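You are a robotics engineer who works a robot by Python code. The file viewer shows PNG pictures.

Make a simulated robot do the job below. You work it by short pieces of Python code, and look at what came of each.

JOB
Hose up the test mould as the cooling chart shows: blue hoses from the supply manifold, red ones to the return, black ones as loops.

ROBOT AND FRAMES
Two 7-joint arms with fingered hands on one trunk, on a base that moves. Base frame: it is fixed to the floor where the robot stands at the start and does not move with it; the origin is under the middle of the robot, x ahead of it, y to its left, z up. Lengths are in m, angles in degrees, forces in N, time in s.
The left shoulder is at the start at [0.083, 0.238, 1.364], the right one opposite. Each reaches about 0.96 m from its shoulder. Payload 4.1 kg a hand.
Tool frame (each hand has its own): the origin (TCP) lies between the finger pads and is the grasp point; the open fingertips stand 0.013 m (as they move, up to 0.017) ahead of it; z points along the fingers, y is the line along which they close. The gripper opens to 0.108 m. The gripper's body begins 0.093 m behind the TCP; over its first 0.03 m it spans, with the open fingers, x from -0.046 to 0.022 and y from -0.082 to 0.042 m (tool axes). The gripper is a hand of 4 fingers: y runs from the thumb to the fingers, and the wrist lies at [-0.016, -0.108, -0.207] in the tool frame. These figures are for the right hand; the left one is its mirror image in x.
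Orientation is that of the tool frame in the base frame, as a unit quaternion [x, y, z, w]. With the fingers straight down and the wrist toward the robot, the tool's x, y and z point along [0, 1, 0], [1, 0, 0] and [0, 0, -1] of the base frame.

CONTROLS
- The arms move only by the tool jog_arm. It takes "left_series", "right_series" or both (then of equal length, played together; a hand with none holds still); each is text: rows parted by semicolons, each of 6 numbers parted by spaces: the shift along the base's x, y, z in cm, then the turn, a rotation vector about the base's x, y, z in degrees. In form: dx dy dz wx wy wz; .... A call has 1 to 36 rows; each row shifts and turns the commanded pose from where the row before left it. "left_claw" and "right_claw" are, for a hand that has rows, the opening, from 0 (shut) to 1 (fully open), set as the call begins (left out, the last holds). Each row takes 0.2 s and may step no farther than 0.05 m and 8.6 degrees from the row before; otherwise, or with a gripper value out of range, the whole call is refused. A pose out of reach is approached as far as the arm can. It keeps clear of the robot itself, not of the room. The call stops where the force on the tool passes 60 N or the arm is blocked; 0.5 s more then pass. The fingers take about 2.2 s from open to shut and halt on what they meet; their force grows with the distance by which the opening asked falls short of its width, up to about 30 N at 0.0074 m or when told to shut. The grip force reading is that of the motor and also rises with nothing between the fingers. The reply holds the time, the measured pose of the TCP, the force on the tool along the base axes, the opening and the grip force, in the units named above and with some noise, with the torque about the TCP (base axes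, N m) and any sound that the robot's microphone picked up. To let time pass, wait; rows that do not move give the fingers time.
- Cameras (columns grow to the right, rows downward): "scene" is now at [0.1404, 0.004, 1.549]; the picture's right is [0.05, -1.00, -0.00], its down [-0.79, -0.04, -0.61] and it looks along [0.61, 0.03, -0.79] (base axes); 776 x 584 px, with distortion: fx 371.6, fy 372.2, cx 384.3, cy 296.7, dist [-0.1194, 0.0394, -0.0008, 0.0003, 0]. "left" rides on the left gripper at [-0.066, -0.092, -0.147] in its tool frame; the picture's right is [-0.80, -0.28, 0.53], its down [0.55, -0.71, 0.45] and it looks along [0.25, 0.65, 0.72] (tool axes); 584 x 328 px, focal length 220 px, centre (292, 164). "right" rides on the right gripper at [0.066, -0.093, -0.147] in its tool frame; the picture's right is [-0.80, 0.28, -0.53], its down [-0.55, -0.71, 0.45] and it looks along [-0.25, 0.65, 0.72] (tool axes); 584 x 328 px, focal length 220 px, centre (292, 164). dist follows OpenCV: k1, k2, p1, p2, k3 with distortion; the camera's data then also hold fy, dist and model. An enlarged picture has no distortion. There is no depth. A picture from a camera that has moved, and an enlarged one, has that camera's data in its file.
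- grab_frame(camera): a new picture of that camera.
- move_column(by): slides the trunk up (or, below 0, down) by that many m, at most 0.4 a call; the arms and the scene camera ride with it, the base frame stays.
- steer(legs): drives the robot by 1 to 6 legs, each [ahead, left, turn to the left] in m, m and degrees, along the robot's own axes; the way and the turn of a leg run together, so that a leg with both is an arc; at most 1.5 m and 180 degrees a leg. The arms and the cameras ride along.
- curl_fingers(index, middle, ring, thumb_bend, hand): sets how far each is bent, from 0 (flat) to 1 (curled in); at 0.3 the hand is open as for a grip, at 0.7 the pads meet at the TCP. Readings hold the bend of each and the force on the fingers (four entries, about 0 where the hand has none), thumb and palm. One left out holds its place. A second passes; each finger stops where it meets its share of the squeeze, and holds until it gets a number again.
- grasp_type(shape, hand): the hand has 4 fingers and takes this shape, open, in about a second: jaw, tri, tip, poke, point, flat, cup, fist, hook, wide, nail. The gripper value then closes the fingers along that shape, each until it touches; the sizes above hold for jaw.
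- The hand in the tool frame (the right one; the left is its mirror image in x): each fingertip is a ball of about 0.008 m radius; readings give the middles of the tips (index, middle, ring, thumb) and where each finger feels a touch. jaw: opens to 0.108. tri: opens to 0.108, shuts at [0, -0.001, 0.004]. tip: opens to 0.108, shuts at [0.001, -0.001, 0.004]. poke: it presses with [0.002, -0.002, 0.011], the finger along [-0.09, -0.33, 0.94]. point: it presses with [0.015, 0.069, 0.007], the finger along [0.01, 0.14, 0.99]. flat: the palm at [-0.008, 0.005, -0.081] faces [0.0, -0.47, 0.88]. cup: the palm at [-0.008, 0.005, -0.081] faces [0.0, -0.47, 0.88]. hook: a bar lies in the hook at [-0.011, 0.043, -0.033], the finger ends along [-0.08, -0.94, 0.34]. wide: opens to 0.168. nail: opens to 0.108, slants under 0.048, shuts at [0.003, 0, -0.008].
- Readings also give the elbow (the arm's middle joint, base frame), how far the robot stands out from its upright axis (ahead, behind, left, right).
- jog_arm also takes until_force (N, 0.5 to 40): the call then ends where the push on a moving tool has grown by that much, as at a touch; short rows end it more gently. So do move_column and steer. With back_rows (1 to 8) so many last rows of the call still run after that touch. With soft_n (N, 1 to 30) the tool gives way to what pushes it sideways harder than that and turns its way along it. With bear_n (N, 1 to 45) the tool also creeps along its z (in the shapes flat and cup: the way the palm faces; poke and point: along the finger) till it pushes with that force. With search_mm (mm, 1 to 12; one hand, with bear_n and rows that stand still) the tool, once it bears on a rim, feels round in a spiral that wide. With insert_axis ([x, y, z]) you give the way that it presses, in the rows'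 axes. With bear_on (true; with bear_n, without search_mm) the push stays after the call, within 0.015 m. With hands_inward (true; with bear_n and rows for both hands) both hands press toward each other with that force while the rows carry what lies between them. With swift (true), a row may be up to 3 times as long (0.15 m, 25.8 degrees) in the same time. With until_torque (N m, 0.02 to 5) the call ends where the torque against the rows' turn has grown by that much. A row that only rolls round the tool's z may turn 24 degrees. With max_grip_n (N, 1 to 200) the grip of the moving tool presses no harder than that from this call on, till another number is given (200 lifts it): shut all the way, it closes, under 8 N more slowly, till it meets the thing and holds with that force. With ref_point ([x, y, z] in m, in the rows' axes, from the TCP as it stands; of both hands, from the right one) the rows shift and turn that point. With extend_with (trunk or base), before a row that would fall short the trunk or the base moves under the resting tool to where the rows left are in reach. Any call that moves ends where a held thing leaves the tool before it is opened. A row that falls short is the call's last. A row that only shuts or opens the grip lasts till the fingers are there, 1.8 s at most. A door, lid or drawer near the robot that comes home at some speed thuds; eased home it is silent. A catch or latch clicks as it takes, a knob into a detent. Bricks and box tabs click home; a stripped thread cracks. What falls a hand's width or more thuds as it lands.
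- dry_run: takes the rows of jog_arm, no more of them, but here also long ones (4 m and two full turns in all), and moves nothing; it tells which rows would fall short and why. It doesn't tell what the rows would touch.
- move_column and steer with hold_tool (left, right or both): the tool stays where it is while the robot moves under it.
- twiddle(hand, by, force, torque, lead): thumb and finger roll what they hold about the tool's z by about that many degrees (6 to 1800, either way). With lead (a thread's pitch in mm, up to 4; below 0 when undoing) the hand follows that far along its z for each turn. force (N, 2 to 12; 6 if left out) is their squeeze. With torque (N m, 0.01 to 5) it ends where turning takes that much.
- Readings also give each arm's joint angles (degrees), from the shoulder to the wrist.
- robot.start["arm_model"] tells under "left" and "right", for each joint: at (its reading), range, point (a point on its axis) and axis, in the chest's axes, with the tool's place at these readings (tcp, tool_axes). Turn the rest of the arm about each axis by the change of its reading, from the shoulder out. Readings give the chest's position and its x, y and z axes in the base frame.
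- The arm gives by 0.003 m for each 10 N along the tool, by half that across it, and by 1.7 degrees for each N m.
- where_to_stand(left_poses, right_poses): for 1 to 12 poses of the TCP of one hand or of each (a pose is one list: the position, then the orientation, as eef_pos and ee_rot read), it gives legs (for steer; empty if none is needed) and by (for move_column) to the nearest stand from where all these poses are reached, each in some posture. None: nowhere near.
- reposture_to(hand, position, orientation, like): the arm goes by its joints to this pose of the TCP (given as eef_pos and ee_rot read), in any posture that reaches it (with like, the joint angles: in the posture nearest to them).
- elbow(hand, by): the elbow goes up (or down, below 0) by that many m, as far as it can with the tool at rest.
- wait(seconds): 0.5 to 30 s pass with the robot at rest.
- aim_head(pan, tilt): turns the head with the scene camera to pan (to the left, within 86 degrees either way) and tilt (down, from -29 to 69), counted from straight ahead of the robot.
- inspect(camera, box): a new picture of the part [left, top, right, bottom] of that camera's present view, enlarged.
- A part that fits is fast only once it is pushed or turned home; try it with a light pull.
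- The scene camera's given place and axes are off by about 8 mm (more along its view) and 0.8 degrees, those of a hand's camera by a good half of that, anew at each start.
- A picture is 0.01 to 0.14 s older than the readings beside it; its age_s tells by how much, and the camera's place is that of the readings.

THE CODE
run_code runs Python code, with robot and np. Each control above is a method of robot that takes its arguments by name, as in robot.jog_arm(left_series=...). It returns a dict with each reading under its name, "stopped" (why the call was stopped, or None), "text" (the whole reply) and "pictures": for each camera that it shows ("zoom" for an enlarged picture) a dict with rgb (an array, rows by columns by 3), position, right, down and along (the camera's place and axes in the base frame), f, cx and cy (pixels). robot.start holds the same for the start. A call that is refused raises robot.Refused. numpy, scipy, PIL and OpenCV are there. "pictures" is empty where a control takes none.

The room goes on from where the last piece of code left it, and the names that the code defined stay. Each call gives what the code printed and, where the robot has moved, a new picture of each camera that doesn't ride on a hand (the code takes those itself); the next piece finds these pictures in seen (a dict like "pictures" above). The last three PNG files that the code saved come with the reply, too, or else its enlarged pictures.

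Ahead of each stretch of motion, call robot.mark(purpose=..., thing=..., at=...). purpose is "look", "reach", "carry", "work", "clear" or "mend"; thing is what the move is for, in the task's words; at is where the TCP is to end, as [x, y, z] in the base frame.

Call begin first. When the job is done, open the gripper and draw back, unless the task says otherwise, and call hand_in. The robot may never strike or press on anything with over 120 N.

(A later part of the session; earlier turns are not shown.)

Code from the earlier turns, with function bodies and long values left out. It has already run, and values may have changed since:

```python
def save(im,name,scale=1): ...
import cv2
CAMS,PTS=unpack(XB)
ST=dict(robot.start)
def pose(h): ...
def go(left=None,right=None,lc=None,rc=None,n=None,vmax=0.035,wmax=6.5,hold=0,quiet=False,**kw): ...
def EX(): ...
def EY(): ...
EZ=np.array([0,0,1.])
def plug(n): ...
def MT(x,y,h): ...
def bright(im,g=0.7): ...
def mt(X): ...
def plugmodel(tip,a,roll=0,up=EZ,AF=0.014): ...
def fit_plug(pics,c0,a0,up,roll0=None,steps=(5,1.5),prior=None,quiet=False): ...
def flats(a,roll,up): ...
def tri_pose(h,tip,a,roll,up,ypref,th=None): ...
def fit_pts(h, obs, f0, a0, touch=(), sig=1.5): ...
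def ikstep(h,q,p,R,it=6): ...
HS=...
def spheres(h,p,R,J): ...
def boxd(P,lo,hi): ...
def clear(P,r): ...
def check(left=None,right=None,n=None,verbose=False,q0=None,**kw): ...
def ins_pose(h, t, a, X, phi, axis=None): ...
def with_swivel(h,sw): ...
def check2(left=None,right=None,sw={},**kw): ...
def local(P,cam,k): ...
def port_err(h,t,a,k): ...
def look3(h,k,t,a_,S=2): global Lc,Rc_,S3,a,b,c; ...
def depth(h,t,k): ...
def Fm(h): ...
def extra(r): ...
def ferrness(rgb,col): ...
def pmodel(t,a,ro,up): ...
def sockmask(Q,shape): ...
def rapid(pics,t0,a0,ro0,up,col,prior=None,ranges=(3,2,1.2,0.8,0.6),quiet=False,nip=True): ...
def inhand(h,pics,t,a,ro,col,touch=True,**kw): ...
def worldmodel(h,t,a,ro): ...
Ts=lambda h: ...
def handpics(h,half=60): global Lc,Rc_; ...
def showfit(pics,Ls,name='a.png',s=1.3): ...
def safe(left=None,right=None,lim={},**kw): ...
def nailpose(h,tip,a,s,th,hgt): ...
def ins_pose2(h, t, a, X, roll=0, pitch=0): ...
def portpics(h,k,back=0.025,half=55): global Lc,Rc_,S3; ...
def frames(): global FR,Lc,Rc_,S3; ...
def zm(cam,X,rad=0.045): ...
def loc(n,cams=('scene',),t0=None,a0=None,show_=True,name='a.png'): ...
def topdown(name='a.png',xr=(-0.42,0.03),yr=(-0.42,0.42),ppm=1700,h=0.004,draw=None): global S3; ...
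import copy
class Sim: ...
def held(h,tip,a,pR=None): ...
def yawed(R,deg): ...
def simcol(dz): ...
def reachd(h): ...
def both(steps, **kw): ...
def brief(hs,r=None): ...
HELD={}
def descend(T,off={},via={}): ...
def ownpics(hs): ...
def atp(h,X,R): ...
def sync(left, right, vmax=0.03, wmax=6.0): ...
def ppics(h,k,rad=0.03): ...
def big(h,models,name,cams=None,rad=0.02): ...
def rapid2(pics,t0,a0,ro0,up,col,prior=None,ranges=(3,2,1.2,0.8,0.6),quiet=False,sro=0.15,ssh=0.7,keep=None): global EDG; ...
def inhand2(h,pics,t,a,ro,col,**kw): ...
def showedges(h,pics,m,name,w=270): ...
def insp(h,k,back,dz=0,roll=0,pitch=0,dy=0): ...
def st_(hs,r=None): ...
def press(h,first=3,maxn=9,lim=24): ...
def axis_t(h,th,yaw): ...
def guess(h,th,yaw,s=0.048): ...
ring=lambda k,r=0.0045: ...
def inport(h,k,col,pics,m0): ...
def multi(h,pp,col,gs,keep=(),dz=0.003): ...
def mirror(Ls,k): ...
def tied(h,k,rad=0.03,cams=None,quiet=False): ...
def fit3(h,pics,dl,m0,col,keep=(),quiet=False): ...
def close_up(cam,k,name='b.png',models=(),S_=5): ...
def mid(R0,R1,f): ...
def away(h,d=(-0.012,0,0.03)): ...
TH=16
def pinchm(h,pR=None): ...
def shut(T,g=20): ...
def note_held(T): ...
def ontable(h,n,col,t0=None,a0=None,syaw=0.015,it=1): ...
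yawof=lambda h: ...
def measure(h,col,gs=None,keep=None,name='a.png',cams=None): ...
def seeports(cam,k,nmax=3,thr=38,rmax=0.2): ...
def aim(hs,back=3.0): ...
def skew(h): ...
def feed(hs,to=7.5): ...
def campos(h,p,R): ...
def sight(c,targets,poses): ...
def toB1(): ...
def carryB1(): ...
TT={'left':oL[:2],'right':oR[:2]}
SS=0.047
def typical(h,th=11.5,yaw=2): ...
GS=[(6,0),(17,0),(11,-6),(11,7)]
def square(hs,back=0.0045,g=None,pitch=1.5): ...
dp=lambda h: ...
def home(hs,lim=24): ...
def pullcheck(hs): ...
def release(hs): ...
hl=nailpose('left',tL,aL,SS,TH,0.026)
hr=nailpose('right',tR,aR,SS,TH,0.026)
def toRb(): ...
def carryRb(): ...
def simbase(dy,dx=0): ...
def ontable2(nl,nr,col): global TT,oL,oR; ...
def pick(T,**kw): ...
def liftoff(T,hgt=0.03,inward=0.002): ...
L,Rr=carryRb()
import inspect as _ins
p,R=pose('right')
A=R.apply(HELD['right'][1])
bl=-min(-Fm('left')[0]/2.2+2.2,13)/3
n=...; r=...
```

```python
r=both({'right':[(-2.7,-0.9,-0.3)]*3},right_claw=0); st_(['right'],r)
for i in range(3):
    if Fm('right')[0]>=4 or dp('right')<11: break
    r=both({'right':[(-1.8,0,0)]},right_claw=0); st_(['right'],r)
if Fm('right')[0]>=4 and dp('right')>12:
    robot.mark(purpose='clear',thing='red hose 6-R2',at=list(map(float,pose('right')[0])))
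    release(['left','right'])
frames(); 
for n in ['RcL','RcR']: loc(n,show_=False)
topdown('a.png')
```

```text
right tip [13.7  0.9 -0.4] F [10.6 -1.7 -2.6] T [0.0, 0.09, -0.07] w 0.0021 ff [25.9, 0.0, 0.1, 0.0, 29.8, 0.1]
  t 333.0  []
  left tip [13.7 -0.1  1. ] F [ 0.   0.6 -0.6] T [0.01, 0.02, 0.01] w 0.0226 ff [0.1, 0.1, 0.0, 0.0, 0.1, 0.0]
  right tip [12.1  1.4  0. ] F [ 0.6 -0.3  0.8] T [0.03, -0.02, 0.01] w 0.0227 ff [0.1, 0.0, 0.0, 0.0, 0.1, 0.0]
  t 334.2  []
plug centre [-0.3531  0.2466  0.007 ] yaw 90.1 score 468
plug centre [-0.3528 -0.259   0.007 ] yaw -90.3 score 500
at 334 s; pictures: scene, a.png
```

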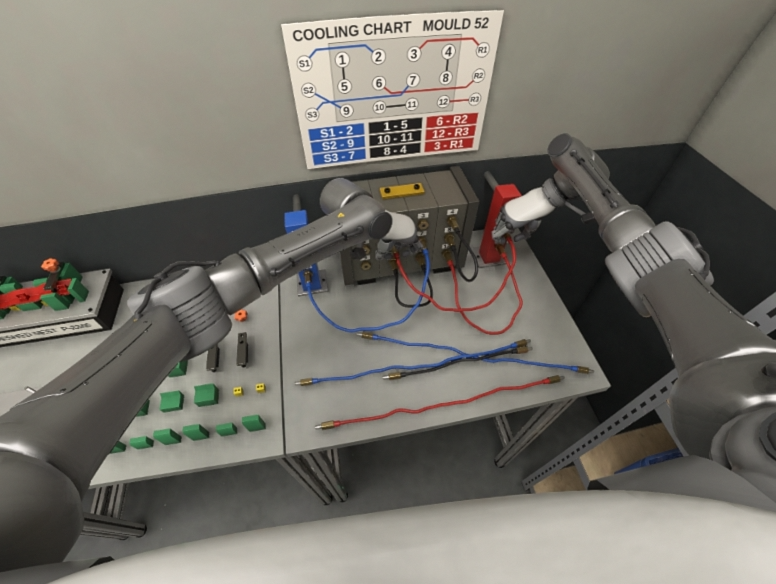

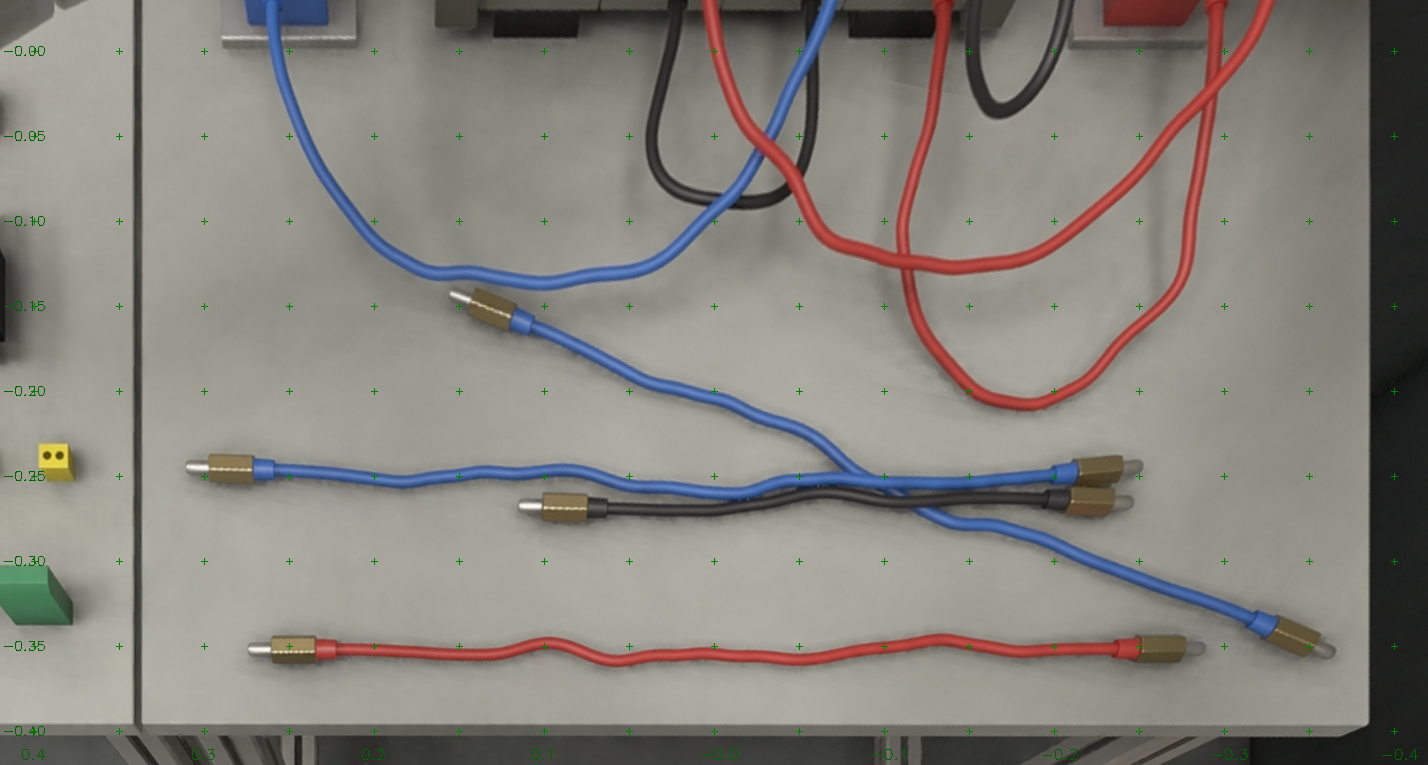

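```python
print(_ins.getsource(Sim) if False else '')
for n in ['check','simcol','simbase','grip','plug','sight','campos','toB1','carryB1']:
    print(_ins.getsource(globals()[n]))
print([m for m in dir(Sim) if not m.startswith('__')]); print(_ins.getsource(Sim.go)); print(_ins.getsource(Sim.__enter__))
hl=nailpose('left',*plug('RcL'),SS,TH,0.026); hr=nailpose('right',*plug('RcR'),SS,TH,0.026)
def toRc():
    a,b=pose('left')[1],pose('right')[1]
    L=[away('left',(-0.014,0,0.03)),atp('left',MT(-0.15,0.06,0.20),mid(a,hl[1],0.15)),atp('left',MT(-0.29,0.18,0.13),mid(a,hl[1],0.7)),(hl[0]+EZ*0.03,hl[1]),(*hl,0.015)]
    Rr=[away('right',(-0.014,0,0.03)),atp('right',MT(-0.15,-0.25,0.20),mid(b,hr[1],0.15)),atp('right',MT(-0.29,-0.24,0.13),mid(b,hr[1],0.7)),(hr[0]+EZ*0.03,hr[1]),(*hr,0.015)]
    return sync(L,Rr,vmax=0.035)
L,Rr=toRc()
try: safe(L,Rr,lim={'mould':-5,'manif':-5})
except RuntimeError as e: print(e)
print(ST['left_joint angles'],ST['right_joint angles'],ST['left_elbow'],ST['right_elbow'],ST['chest position'])
```

```text
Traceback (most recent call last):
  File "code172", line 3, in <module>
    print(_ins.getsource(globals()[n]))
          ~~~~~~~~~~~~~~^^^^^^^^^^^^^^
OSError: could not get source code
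at 334 s; pictures: none, as the robot has not moved
```

```python
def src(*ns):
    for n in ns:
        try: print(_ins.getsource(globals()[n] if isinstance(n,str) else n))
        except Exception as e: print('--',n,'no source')
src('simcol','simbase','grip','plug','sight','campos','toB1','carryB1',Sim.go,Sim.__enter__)
hl=nailpose('left',*plug('RcL'),SS,TH,0.026); hr=nailpose('right',*plug('RcR'),SS,TH,0.026)
def toRc():
    a,b=pose('left')[1],pose('right')[1]
    L=[away('left',(-0.014,0,0.03)),atp('left',MT(-0.15,0.06,0.20),mid(a,hl[1],0.15)),atp('left',MT(-0.29,0.18,0.13),mid(a,hl[1],0.7)),(hl[0]+EZ*0.03,hl[1]),(*hl,0.015)]
    Rr=[away('right',(-0.014,0,0.03)),atp('right',MT(-0.15,-0.25,0.20),mid(b,hr[1],0.15)),atp('right',MT(-0.29,-0.24,0.13),mid(b,hr[1],0.7)),(hr[0]+EZ*0.03,hr[1]),(*hr,0.015)]
    return sync(L,Rr,vmax=0.035)
L,Rr=toRc()
try: safe(L,Rr,lim={'mould':-5,'manif':-5})
except RuntimeError as e: print(e)
print(ST['left_joint angles'],ST['right_joint angles'],ST['left_elbow'],ST['right_elbow'],ST['chest position'])
```

```text
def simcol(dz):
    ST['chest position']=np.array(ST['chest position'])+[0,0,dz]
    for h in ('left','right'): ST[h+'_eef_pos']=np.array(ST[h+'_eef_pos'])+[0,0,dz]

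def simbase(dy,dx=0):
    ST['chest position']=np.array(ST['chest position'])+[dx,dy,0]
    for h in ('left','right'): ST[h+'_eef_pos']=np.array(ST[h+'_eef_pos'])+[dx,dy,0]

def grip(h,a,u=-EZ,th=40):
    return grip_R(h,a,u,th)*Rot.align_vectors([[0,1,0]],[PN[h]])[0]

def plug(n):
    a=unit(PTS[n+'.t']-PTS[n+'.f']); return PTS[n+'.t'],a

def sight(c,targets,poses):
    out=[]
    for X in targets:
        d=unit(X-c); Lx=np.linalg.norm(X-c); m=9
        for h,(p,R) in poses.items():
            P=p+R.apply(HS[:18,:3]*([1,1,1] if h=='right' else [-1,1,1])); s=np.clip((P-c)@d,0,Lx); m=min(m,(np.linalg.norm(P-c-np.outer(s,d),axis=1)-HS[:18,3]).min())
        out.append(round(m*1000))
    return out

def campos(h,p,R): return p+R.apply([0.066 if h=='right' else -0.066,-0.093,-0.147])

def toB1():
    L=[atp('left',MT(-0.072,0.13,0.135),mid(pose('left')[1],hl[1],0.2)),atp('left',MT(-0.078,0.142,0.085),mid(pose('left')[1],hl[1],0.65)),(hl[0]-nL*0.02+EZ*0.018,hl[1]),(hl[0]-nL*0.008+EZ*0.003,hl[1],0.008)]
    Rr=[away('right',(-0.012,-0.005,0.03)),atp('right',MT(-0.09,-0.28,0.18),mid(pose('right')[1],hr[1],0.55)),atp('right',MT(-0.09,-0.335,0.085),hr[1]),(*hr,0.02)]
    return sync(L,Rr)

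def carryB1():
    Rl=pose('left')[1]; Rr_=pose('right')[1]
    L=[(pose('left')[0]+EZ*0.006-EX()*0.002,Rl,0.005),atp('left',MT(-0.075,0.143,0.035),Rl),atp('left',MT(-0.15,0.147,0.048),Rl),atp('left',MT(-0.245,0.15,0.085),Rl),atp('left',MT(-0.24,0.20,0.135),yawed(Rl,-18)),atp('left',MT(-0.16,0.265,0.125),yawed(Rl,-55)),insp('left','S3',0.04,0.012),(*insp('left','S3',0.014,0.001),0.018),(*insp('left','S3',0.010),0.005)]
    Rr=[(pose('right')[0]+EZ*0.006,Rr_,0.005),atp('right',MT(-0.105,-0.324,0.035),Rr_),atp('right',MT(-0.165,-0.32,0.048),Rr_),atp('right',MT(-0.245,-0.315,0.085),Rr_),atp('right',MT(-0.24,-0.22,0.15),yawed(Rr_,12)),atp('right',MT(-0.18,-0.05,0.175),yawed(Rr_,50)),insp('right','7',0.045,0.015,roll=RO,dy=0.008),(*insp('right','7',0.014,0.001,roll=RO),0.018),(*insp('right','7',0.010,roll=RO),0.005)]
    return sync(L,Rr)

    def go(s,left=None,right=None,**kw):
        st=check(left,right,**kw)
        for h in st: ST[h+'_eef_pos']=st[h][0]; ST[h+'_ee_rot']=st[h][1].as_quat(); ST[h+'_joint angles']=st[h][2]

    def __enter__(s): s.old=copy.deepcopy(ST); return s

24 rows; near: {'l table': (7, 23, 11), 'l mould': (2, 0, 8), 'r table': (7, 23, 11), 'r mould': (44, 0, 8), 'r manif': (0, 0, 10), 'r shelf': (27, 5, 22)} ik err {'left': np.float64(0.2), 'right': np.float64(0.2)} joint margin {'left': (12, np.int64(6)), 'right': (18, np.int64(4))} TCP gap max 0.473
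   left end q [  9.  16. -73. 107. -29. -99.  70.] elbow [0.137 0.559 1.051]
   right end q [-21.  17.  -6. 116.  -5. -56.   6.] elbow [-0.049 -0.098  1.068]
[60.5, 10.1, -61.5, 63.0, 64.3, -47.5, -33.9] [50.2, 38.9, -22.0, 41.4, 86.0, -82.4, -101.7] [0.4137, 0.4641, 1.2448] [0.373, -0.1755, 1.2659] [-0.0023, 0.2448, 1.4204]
at 334 s; pictures: none, as the robot has not moved
```

```python
ROLL={'left':0,'right':0}
def carryRc():
    Rl=pose('left')[1]; Rr_=pose('right')[1]; a=pinchm('left'); b=pinchm('right')
    L=[atp('left',MT(a[0]+0.003,a[1]-0.004,0.075),Rl),atp('left',MT(-0.30,0.16,0.19),yawed(Rl,-18)),atp('left',MT(-0.19,0.03,0.25),yawed(Rl,-55)),insp('left','3',0.04,0.025,roll=ROLL['left']),(*insp('left','3',0.014,0.002,roll=ROLL['left']),0.018),(*insp('left','3',0.010,roll=ROLL['left']),0.005)]
    Rr=[atp('right',MT(b[0]+0.003,b[1]+0.004,0.075),Rr_),atp('right',MT(-0.29,-0.245,0.19),yawed(Rr_,8)),atp('right',MT(-0.17,-0.255,0.25),yawed(Rr_,40)),insp('right','R1',0.03,0.025),(*insp('right','R1',0.014,0.002),0.018),(*insp('right','R1',0.010),0.005)]
    return sync(L,Rr)
H0=copy.deepcopy(HELD)
for h in HELD: HELD[h]=typical(h,10.5,3)
with Sim() as s:
    s.go(*toRc())
    s.go([nailpose('left',*plug('RcL'),SS,TH,0.004)],[nailpose('right',*plug('RcR'),SS,TH,0.004)])
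    s.go(*carryRc())
    PS={h:pose(h) for h in ('left','right')}
    print('left cam->R1',sight(campos('left',*PS['left']),[PTS['R1']-EX()*0.01,PTS['R1']-EX()*0.03],{'right':PS['right']}),'right cam->3',sight(campos('right',*PS['right']),[PTS['3']-EX()*0.01,PTS['3']-EX()*0.03],{'left':PS['left']}))
    for h in PS:
        p,R=PS[h]; P=p+R.apply(HS[:,:3]*([1,1,1] if h=='right' else [-1,1,1]))
        print(h); print(np.c_[np.array([mt(x) for x in P])*1000,HS[:,3]*1000].round(0))
        print('cam',mt(campos(h,p,R)).round(3))
HELD.update(H0)
```

```text
24 rows; near: {'l table': (7, 23, 11), 'l mould': (2, 0, 8), 'r table': (7, 23, 11), 'r mould': (44, 0, 8), 'r manif': (0, 0, 10), 'r shelf': (27, 5, 22)} ik err {'left': np.float64(0.2), 'right': np.float64(0.2)} joint margin {'left': (12, np.int64(6)), 'right': (18, np.int64(4))} TCP gap max 0.473
   left end q [  9.  16. -73. 107. -29. -99.  70.] elbow [0.137 0.559 1.051]
   right end q [-21.  17.  -6. 116.  -5. -56.   6.] elbow [-0.049 -0.098  1.068]
2 rows; near: {'l table': (-9, 1, 11), 'r table': (-9, 1, 11)} ik err {'left': np.float64(0.2), 'right': np.float64(0.0)} joint margin {'left': (18, np.int64(6)), 'right': (29, np.int64(4))} TCP gap max 0.473
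   left end q [  9.  16. -73. 103. -29. -96.  73.] elbow [0.134 0.56  1.051]
   right end q [-21.  16.  -6. 113.  -6. -52.   6.] elbow [-0.048 -0.092  1.066]
29 rows; near: {'l table': (-1, 0, 11), 'l mould': (25, 28, 8), 'r table': (-1, 0, 11), 'r manif': (21, 28, 8), 'r shelf': (36, 21, 22)} ik err {'left': np.float64(0.1), 'right': np.float64(0.1)} joint margin {'left': (3, np.int64(6)), 'right': (11, np.int64(4))} TCP gap max 0.472
   left end q [ 64.   1. -53.  59.  61. -57. -30.] elbow [0.417 0.398 1.262]
   right end q [ 44.  43. -15.  61.  83. -88. -87.] elbow [ 0.342 -0.213  1.255]
left cam->R1 [13, 7] right cam->3 [13, 7]
left
[[ -54.  -47.  183.    8.]
 [ -59.  -60.  198.   10.]
 [ -64.  -77.  220.   11.]
 [ -71.  -76.  243.   10.]
 [ -78.  -74.  265.   13.]
 [ -49.  -73.  225.   11.]
 [ -48.  -47.  215.   10.]
 [ -56.  -73.  274.   13.]
 [ -30.  -67.  233.   10.]
 [ -32.  -40.  225.   10.]
 [ -30.  -64.  274.   13.]
 [ -54.  -23.  183.    9.]
 [ -58.   -5.  198.   12.]
 [ -63.   10.  225.   15.]
 [ -72.    4.  259.   22.]
 [ -77.   -1.  283.   22.]
 [ -62.  -35.  296.   38.]
 [ -66.    5.  316.   37.]
 [ -72.   39.  351.   48.]
 [ -81.   72.  392.   58.]
 [ -89.   98.  428.   58.]
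 [-155.   63.  329.   26.]]
cam [-0.15   0.053  0.318]
right
[[ -54. -238.  183.    8.]
 [ -59. -225.  198.   10.]
 [ -64. -208.  220.   11.]
 [ -72. -209.  243.   10.]
 [ -78. -211.  265.   13.]
 [ -49. -212.  225.   11.]
 [ -49. -238.  215.   10.]
 [ -56. -212.  274.   13.]
 [ -31. -218.  233.   10.]
 [ -33. -245.  225.   10.]
 [ -30. -221.  274.   13.]
 [ -54. -262.  183.    9.]
 [ -58. -280.  198.   12.]
 [ -64. -295.  225.   15.]
 [ -73. -289.  259.   22.]
 [ -77. -284.  283.   22.]
 [ -62. -250.  296.   38.]
 [ -66. -290.  316.   37.]
 [ -72. -324.  351.   48.]
 [ -82. -357.  392.   58.]
 [ -90. -383.  428.   58.]
 [-155. -348.  329.   26.]]
cam [-0.15  -0.338  0.318]
at 334 s; pictures: none, as the robot has not moved
```

```python
robot.mark(purpose='reach',thing='red hose for 3-R1',at=list(map(float,hl[0])))
L,Rr=toRc(); r=go(L,Rr,lc=0.2,rc=0.2,quiet=True); brief(['left','right'],r)
print((pose('left')[0]-hl[0])*1000,(pose('right')[0]-hr[0])*1000,ST['left_elbow'],ST['right_elbow'],ST['left_joint angles'],ST['right_joint angles'])
ontable2('RcL','RcR','R')
```

```text
left pinch [-353.4  227.3   25.8] h i/t 25.8 25.8 F [ 0.3 -0.5  0.3] w 0.0223 ff [0.0, 0.0, 0.1, 0.1, 0.0, 0.0]
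  right pinch [-353.6 -238.3   27.7] h i/t 28.2 27.3 F [ 0.1 -0.2  0.3] w 0.0226 ff [0.1, 0.0, 0.0, 0.0, 0.1, 0.0]
  t 340.2 None []
[ 0.1885  0.3317 -1.6649] [-0.9307  0.9776  1.1351] [0.1274, 0.5563, 1.0486] [-0.0485, -0.0844, 1.0644] [7.9, 15.2, -71.0, 104.9, -30.3, -97.1, 69.4] [-20.2, 15.4, -4.9, 115.5, -5.6, -55.6, 4.6]
  edges [('left', 34, 20, 0)] moved [-1.2  0.9 -0.   0.   0.1 -0.2] shifts [-0.  0.] sd mm [0.2 0.3 0.2] deg [0.2 0.5]
RcL pinch pt [-354.3  228.6    7. ] yaw 89.9 roll -1  before [-353.1  227.6    7. ]
  edges [('right', 38, 23, 0)] moved [ 1.2 -1.5  0.   0.  -0.4  0.4] shifts [ 0. -0.] sd mm [0.2 0.2 0.2] deg [0.2 0.5]
RcR pinch pt [-351.7 -241.6    7. ] yaw -89.6 roll 2  before [-352.7 -240.     7. ]
at 340 s; pictures: scene, a.png
```

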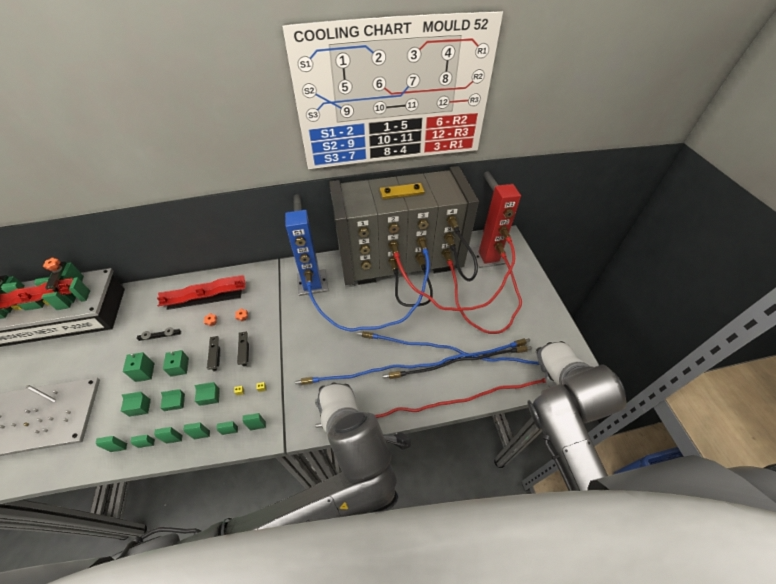

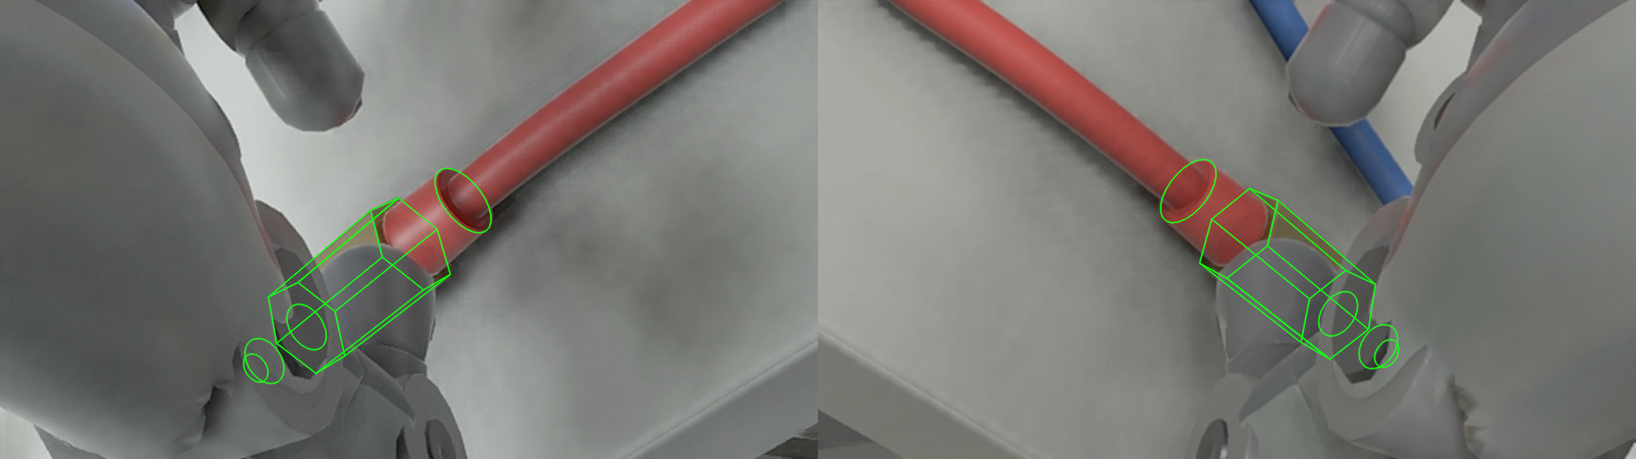

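```python
pick(TT)
robot.mark(purpose='carry',thing='red hose to port 3 and R1',at=list(map(float,PTS['3']-EX()*0.055)))
liftoff(TT)
for h in ('left','right'): HELD[h]=typical(h,10.5,3)
KK={'left':'3','right':'R1'}
L,Rr=carryRc(); safe(L,Rr,lim={'table':-12})
```

```text
left pinch [-354.8  228.4   10.9] h i/t 10.9 10.9 F [-0.6  1.1 -0.4] w 0.0223 ff [0.0, 0.0, 0.0, 0.1, 0.1, 0.1]
  right pinch [-349.6 -242.1    9.7] h i/t 10.1 9.2 F [-0.9 -0.1  0.8] w 0.0217 ff [0.1, 0.1, 0.1, 0.0, 1.4, 0.1]
  t 342.1 stopped in row 6 (right hand): the force on the tool changed by as much as was asked; the commanded pose now lies on the row's line, as far along as the tool got ["stopped in row 6 (right hand): the force on the tool changed by as much as was asked; the commanded pose now lies on the row's line, as far along as the tool got"]
  left pinch [-355.9  229.4   11.3] h i/t 11.3 11.3 F [ 0.3 -0.   1.9] w 0.0228 ff [0.1, 0.1, 0.0, 0.0, 1.9, 0.1]
  right pinch [-349.9 -242.3    9.4] h i/t 9.8 8.9 F [0.4 1.  2.5] w 0.0222 ff [0.0, 0.0, 0.1, 0.0, 2.4, 0.0]
  t 343.0 None []
  left pinch [-356.5  227.9   10.2] h i/t 9.9 10.4 F [ 0.6 -1.2  1.8] w 0.009 ff [4.6, 0.0, 0.0, 0.0, 5.0, 0.1]
  right pinch [-350.2 -241.4    9.2] h i/t 9.1 9.3 F [0.1 0.1 3.3] w 0.0076 ff [8.7, 0.0, 0.1, 0.0, 9.4, 0.0]
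  t 344.9 None []
  left pinch [-356.8  227.3   10.2] h i/t 9.8 10.7 F [-0.3  0.1  4.1] w 0.0083 ff [10.7, 0.0, 0.0, 0.0, 11.1, 0.0]
  right pinch [-352.4 -240.3    8.8] h i/t 8.6 9.0 F [ 0.4 -1.3  3.3] w 0.0063 ff [15.8, 0.1, 0.2, 0.1, 13.5, 0.0]
  t 345.8 None []
left s 0.0473 held [ 0.042  -0.0004  0.008 ] [0.96  0.023 0.28 ] touch [[-0.0003, 0.0071, -0.0037], None, None, [0.0008, -0.0068, -0.0018]]
right s 0.0473 held [-0.0417 -0.0002  0.0066] [-0.961  0.019  0.276] touch [[0.006, 0.0056, -0.0058], None, None, [0.0025, -0.0051, -0.0058]]
  left pinch [-355.4  225.7   29.6] h i/t 29.8 29.4 F [ 0.3  1.  -1.3] w 0.005 ff [7.9, 0.0, 0.1, 0.0, 7.0, 0.0]
  right pinch [-350.6 -233.8   29.8] h i/t 27.7 31.8 F [ 0.3 -0.1 -1. ] w 0.0048 ff [13.0, 0.0, 0.0, 0.0, 12.3, 0.0]
  t 347.1 None []
[([[-0.0015, 0.0052, -0.0064], None, None, [-0.0001, -0.0057, -0.0039]], 2.0), ([[0.0097, 0.005, -0.0067], None, None, [0.005, -0.0049, -0.007]], 11.6)]
28 rows; near: {'l table': (24, 0, 11), 'l mould': (25, 27, 8), 'r table': (24, 0, 11), 'r manif': (21, 27, 8), 'r shelf': (40, 20, 22)} ik err {'left': np.float64(0.1), 'right': np.float64(0.1)} joint margin {'left': (5, np.int64(6)), 'right': (12, np.int64(4))} TCP gap max 0.471
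   left end q [ 64.  -0. -51.  56.  60. -57. -32.] elbow [0.411 0.392 1.26 ]
   right end q [ 45.  43. -15.  59.  83. -88. -88.] elbow [ 0.343 -0.207  1.255]
at 347 s; pictures: scene
```

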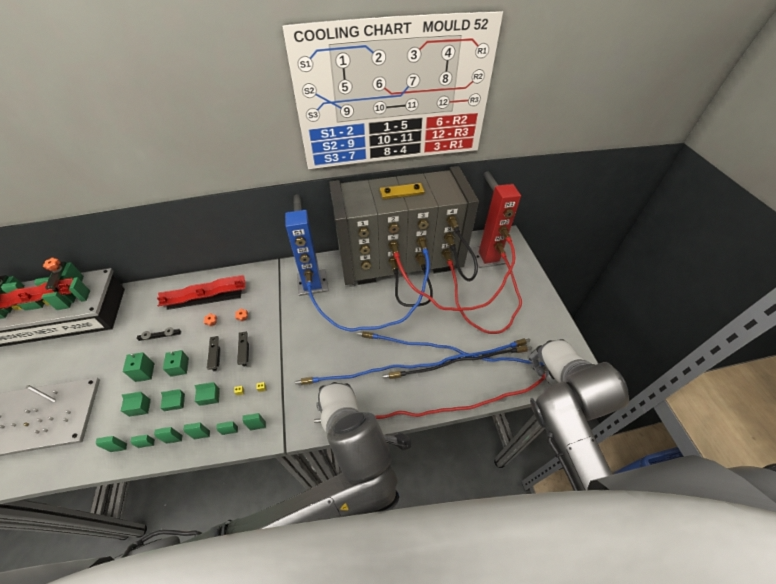

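```python
frames()
ims=[]
for h in ('left','right'):
    p,R=pose(h); z=zm(h,p+R.apply(HELD[h][0]-HELD[h][1]*0.04),0.04)
    ims.append(cv2.resize(z['rgb'],(800,450)))
save(bright(np.hstack(ims),0.6),'a.png')
print(ST['right_fingertips'],ST['right_bend'],ST['left_bend'])
```

```text
[[0.0128, 0.0075, -0.008], [-0.0079, -0.0024, -0.0632], [-0.0264, -0.0046, -0.0718], [0.0012, -0.0094, -0.0098]] [0.73, 1.0, 1.0, 0.29] [0.73, 1.0, 1.0, 0.28]
at 348 s; pictures: a.png
```

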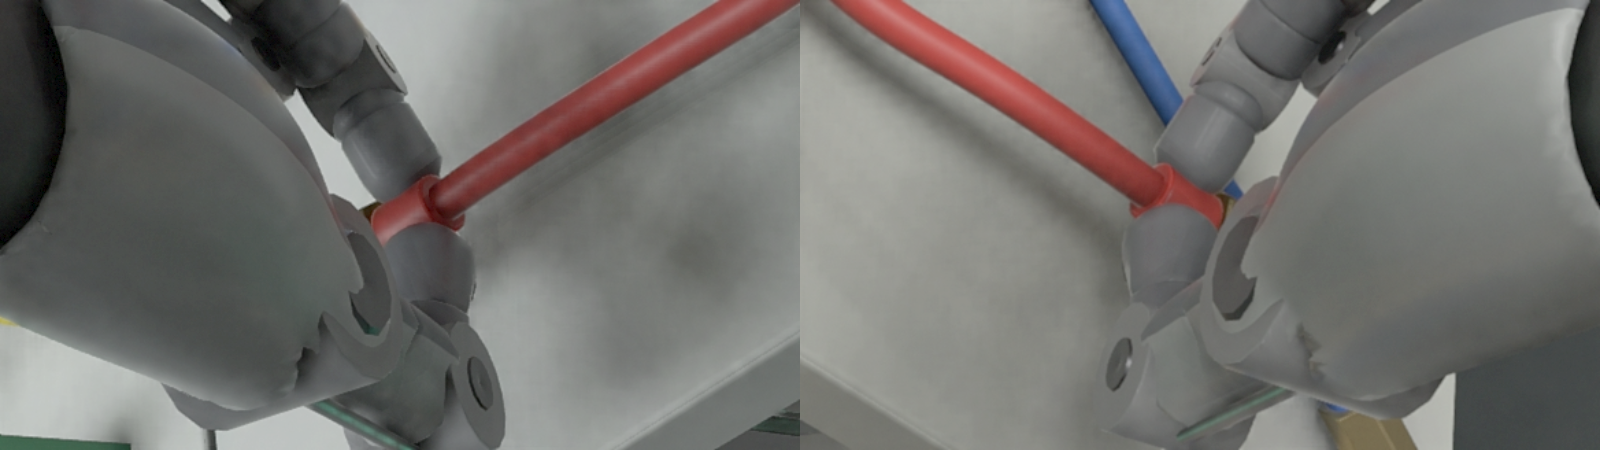

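```python
L,Rr=carryRc()
r=go(L,Rr,lc=0,rc=0,quiet=True,max_grip_n=11); st_(['left','right'],r); print([round(float(skew(h)),1) for h in ('left','right')],ST['left_elbow'],ST['right_elbow'],ST['chest position'])
mL=measure('left','R',gs=GS,name='a.png'); mR=measure('right','R',gs=GS,name='b.png')
```

```text
left tip [-11.   -0.5  -0.3] F [ 0.5 -0.4 -0.9] T [0.0, -0.04, 0.01] w 0.0055 ff [4.8, 0.1, 0.0, 0.1, 4.9, 0.0]
  right tip [-12.    0.5   0.1] F [-0.1  0.1  0.5] T [0.02, -0.01, 0.01] w 0.0029 ff [10.4, 0.1, 0.0, 0.0, 10.5, 0.1]
  t 354.4  []
[1.6, 0.7] [0.4195, 0.4099, 1.2661] [0.3354, -0.2142, 1.2501] [-0.0027, 0.2435, 1.4192]
  tie left []
  tie right []
  tie scene [('5', [0.1, 0.2, 0.1], 69), ('9', [0.1, 0.1, 0.1], 67)]
  edges [('left', 7, 16, 0), ('right', 80, 10, 34), ('scene', 25, 20, 0)] moved [-0.  0. -0.  0. -0.  0.] shifts [-0.3 -0.2 -0.4  0.2 -0.6  0. ] sd mm [0.4 0.3 0.4] deg [0.3 0.3]
  left tip [0.0445 0.0016 0.0052] theta 12.1 yaw 3.2 roll 81.6
tip rel port (mm) [-9.9  0.4 -1.3] axis yaw,pitch [-0.  -1.8]
  tie right []
  tie left [('R1', [0.7, 0.6, -0.6], 67)]
  tie scene []
  edges [('right', 0, 12, 0), ('left', 91, 12, 49), ('scene', 33, 17, 0)] moved [ 0.  -0.  -0.1 -0.   0.  -0. ] shifts [ 0.1  0.3  0.4 -0.1 -0.1 -0.1] sd mm [0.4 0.4 0.4] deg [0.7 0.5]
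  right tip [-0.0433  0.0024  0.0054] theta 9.1 yaw 4.3 roll 90.6
tip rel port (mm) [-12.    0.4  -1.4] axis yaw,pitch [1.2 1.3]
at 354 s; pictures: scene, a.png, b.png
```

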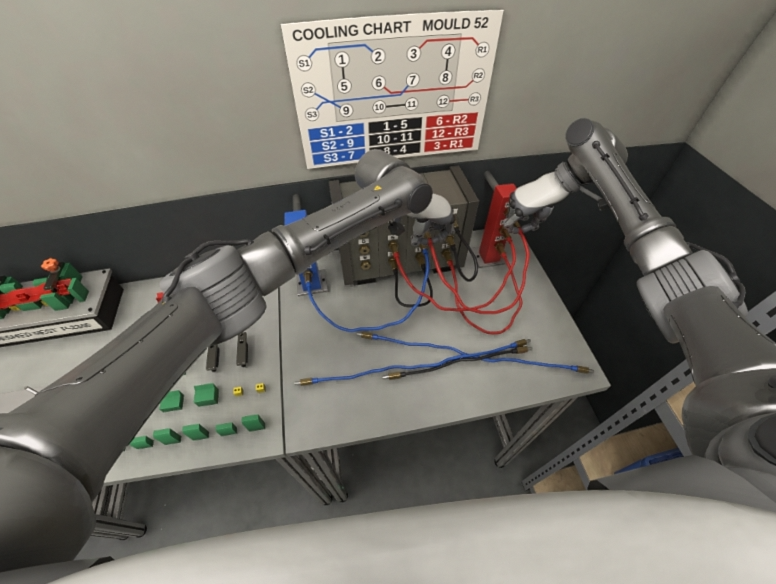

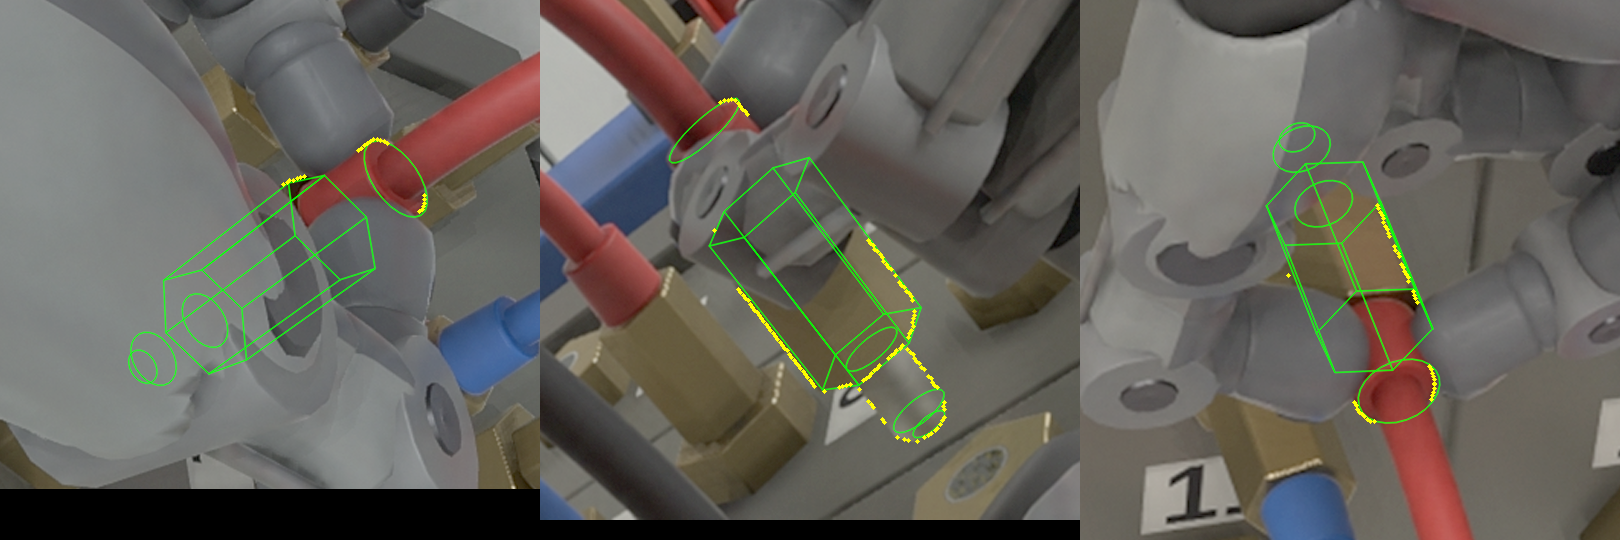

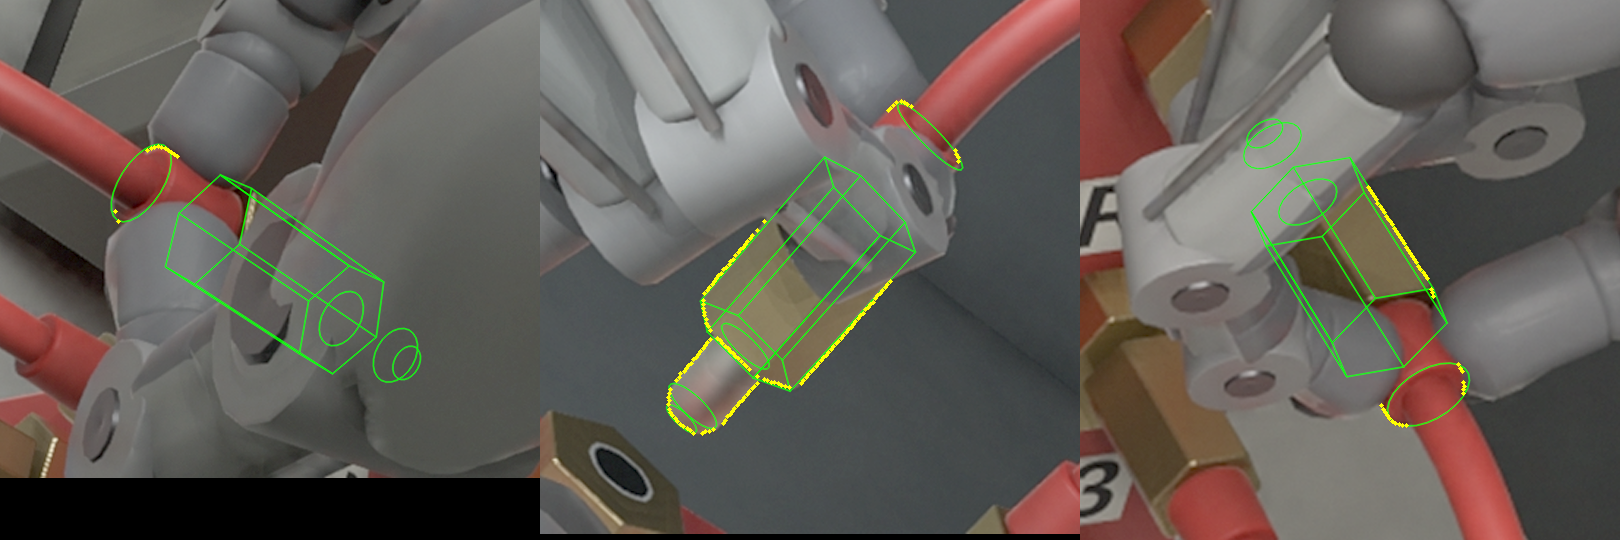

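```python
HELD['left']=mL; HELD['right']=mR
close_up('right','3','a.png',models=[ring('3')] if False else ()); close_up('left','R1','b.png')
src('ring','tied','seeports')
```

```text
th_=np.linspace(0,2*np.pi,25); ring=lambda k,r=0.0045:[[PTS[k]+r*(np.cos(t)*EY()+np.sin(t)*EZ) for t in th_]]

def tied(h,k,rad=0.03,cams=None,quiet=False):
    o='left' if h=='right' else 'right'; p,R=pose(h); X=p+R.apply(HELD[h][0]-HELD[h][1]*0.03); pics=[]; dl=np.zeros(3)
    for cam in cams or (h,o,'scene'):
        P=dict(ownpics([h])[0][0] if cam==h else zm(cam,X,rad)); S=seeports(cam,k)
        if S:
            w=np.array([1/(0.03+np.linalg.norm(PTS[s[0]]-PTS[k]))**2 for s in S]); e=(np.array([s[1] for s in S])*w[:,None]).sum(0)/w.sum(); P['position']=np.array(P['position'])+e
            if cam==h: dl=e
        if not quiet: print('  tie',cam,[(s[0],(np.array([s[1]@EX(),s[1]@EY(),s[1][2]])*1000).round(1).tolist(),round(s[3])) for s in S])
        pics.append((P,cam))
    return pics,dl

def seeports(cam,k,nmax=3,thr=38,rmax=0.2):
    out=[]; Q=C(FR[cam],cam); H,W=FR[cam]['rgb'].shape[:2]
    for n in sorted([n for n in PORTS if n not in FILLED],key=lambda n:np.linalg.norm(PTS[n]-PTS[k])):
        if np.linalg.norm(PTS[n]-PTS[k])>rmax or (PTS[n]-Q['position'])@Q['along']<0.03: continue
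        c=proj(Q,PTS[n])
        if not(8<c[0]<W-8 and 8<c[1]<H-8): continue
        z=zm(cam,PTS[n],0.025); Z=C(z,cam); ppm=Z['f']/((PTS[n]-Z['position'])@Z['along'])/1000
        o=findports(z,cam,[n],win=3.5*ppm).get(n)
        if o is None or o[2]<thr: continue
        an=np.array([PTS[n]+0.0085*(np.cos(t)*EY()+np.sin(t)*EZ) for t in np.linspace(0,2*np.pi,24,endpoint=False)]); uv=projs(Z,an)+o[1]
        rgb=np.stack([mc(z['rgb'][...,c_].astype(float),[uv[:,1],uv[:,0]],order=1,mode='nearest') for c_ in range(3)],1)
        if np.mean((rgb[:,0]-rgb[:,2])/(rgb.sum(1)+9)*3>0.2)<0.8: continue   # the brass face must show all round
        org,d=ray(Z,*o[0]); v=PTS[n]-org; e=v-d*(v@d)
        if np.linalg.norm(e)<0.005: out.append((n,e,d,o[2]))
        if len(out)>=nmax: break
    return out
at 354 s; pictures: a.png, b.png
```

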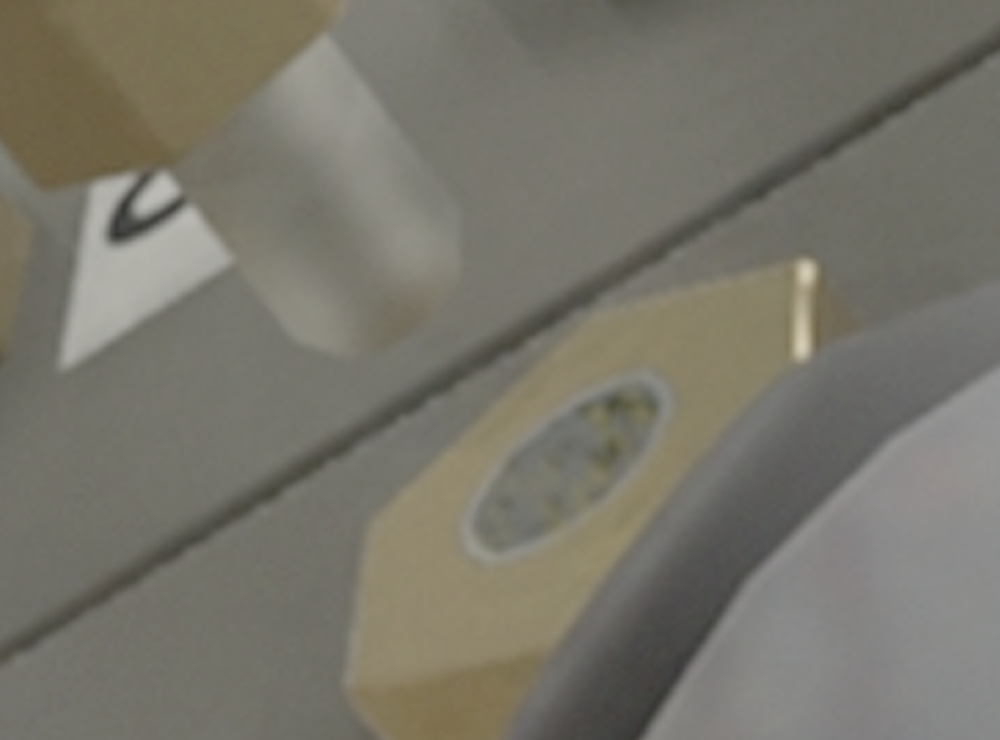

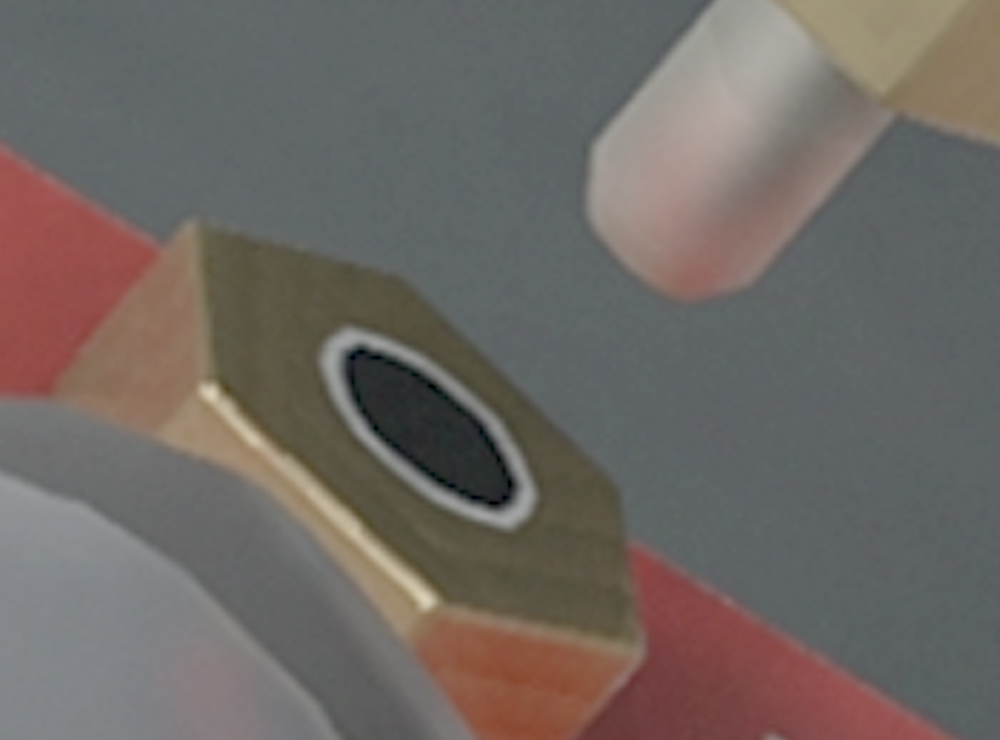

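```python
robot.mark(purpose='work',thing='red hose plugs into port 3 and R1',at=list(map(float,pose('left')[0]+EX()*0.025)))
square(['left','right'],back=0.005,pitch=1.0)
mL=measure('left','R',name='a.png'); mR=measure('right','R',name='c.png')
close_up('right','3','a.png',models=ring('3',0.0052)+plugmodel(*worldmodel('left',*mL)) if False else ring('3',0.0052)); close_up('left','R1','b.png',models=ring('R1',0.0052))
```

```text
left tip [-3.9  1.3 -1.4] F [ 0.4 -0.6 -0.1] T [-0.01, -0.03, 0.0] w 0.0055 ff [4.8, 0.1, 0.0, 0.0, 4.9, 0.1]
  right tip [-4.6 -2.5 -0.3] F [ 0.3 -0.  -0.2] T [-0.03, 0.01, 0.0] w 0.0029 ff [10.3, 0.0, 0.0, 0.0, 10.4, 0.1]
  t 355.5  []
  skew [1.6, 0.7]
  tie left []
  tie right []
  tie scene [('5', [0.1, 0.1, 0.1], 70), ('9', [0.1, 0.1, 0.1], 68)]
  edges [('left', 7, 17, 0), ('right', 80, 8, 35), ('scene', 23, 19, 0)] moved [-1.8 -1.1  0.7 -0.1  0.1  0.2] shifts [-0.7 -0.4 -1.   0.1 -0.7 -0.2] sd mm [0.4 0.3 0.4] deg [0.3 0.3]
  left tip [0.0428 0.0024 0.0042] theta 12.3 yaw 3.0 roll 82.4
tip rel port (mm) [-5.7  0.4 -0.8] axis yaw,pitch [0.1 0.6]
  tie right []
  tie left [('R1', [0.7, 0.9, -1.4], 49)]
  tie scene []
  edges [('right', 0, 15, 0), ('left', 75, 7, 46), ('scene', 35, 17, 0)] moved [ 0.6  1.   0.5  0.1  0.  -0.1] shifts [ 0.2  0.2  0.3 -0.2 -0.3 -0.1] sd mm [0.4 0.4 0.4] deg [0.7 0.5]
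  right tip [-0.044   0.0035  0.005 ] theta 9.0 yaw 4.4 roll 90.2
tip rel port (mm) [-4.  -1.3  0.3] axis yaw,pitch [0.2 1.3]
at 355 s; pictures: scene, c.png, a.png, b.png
```

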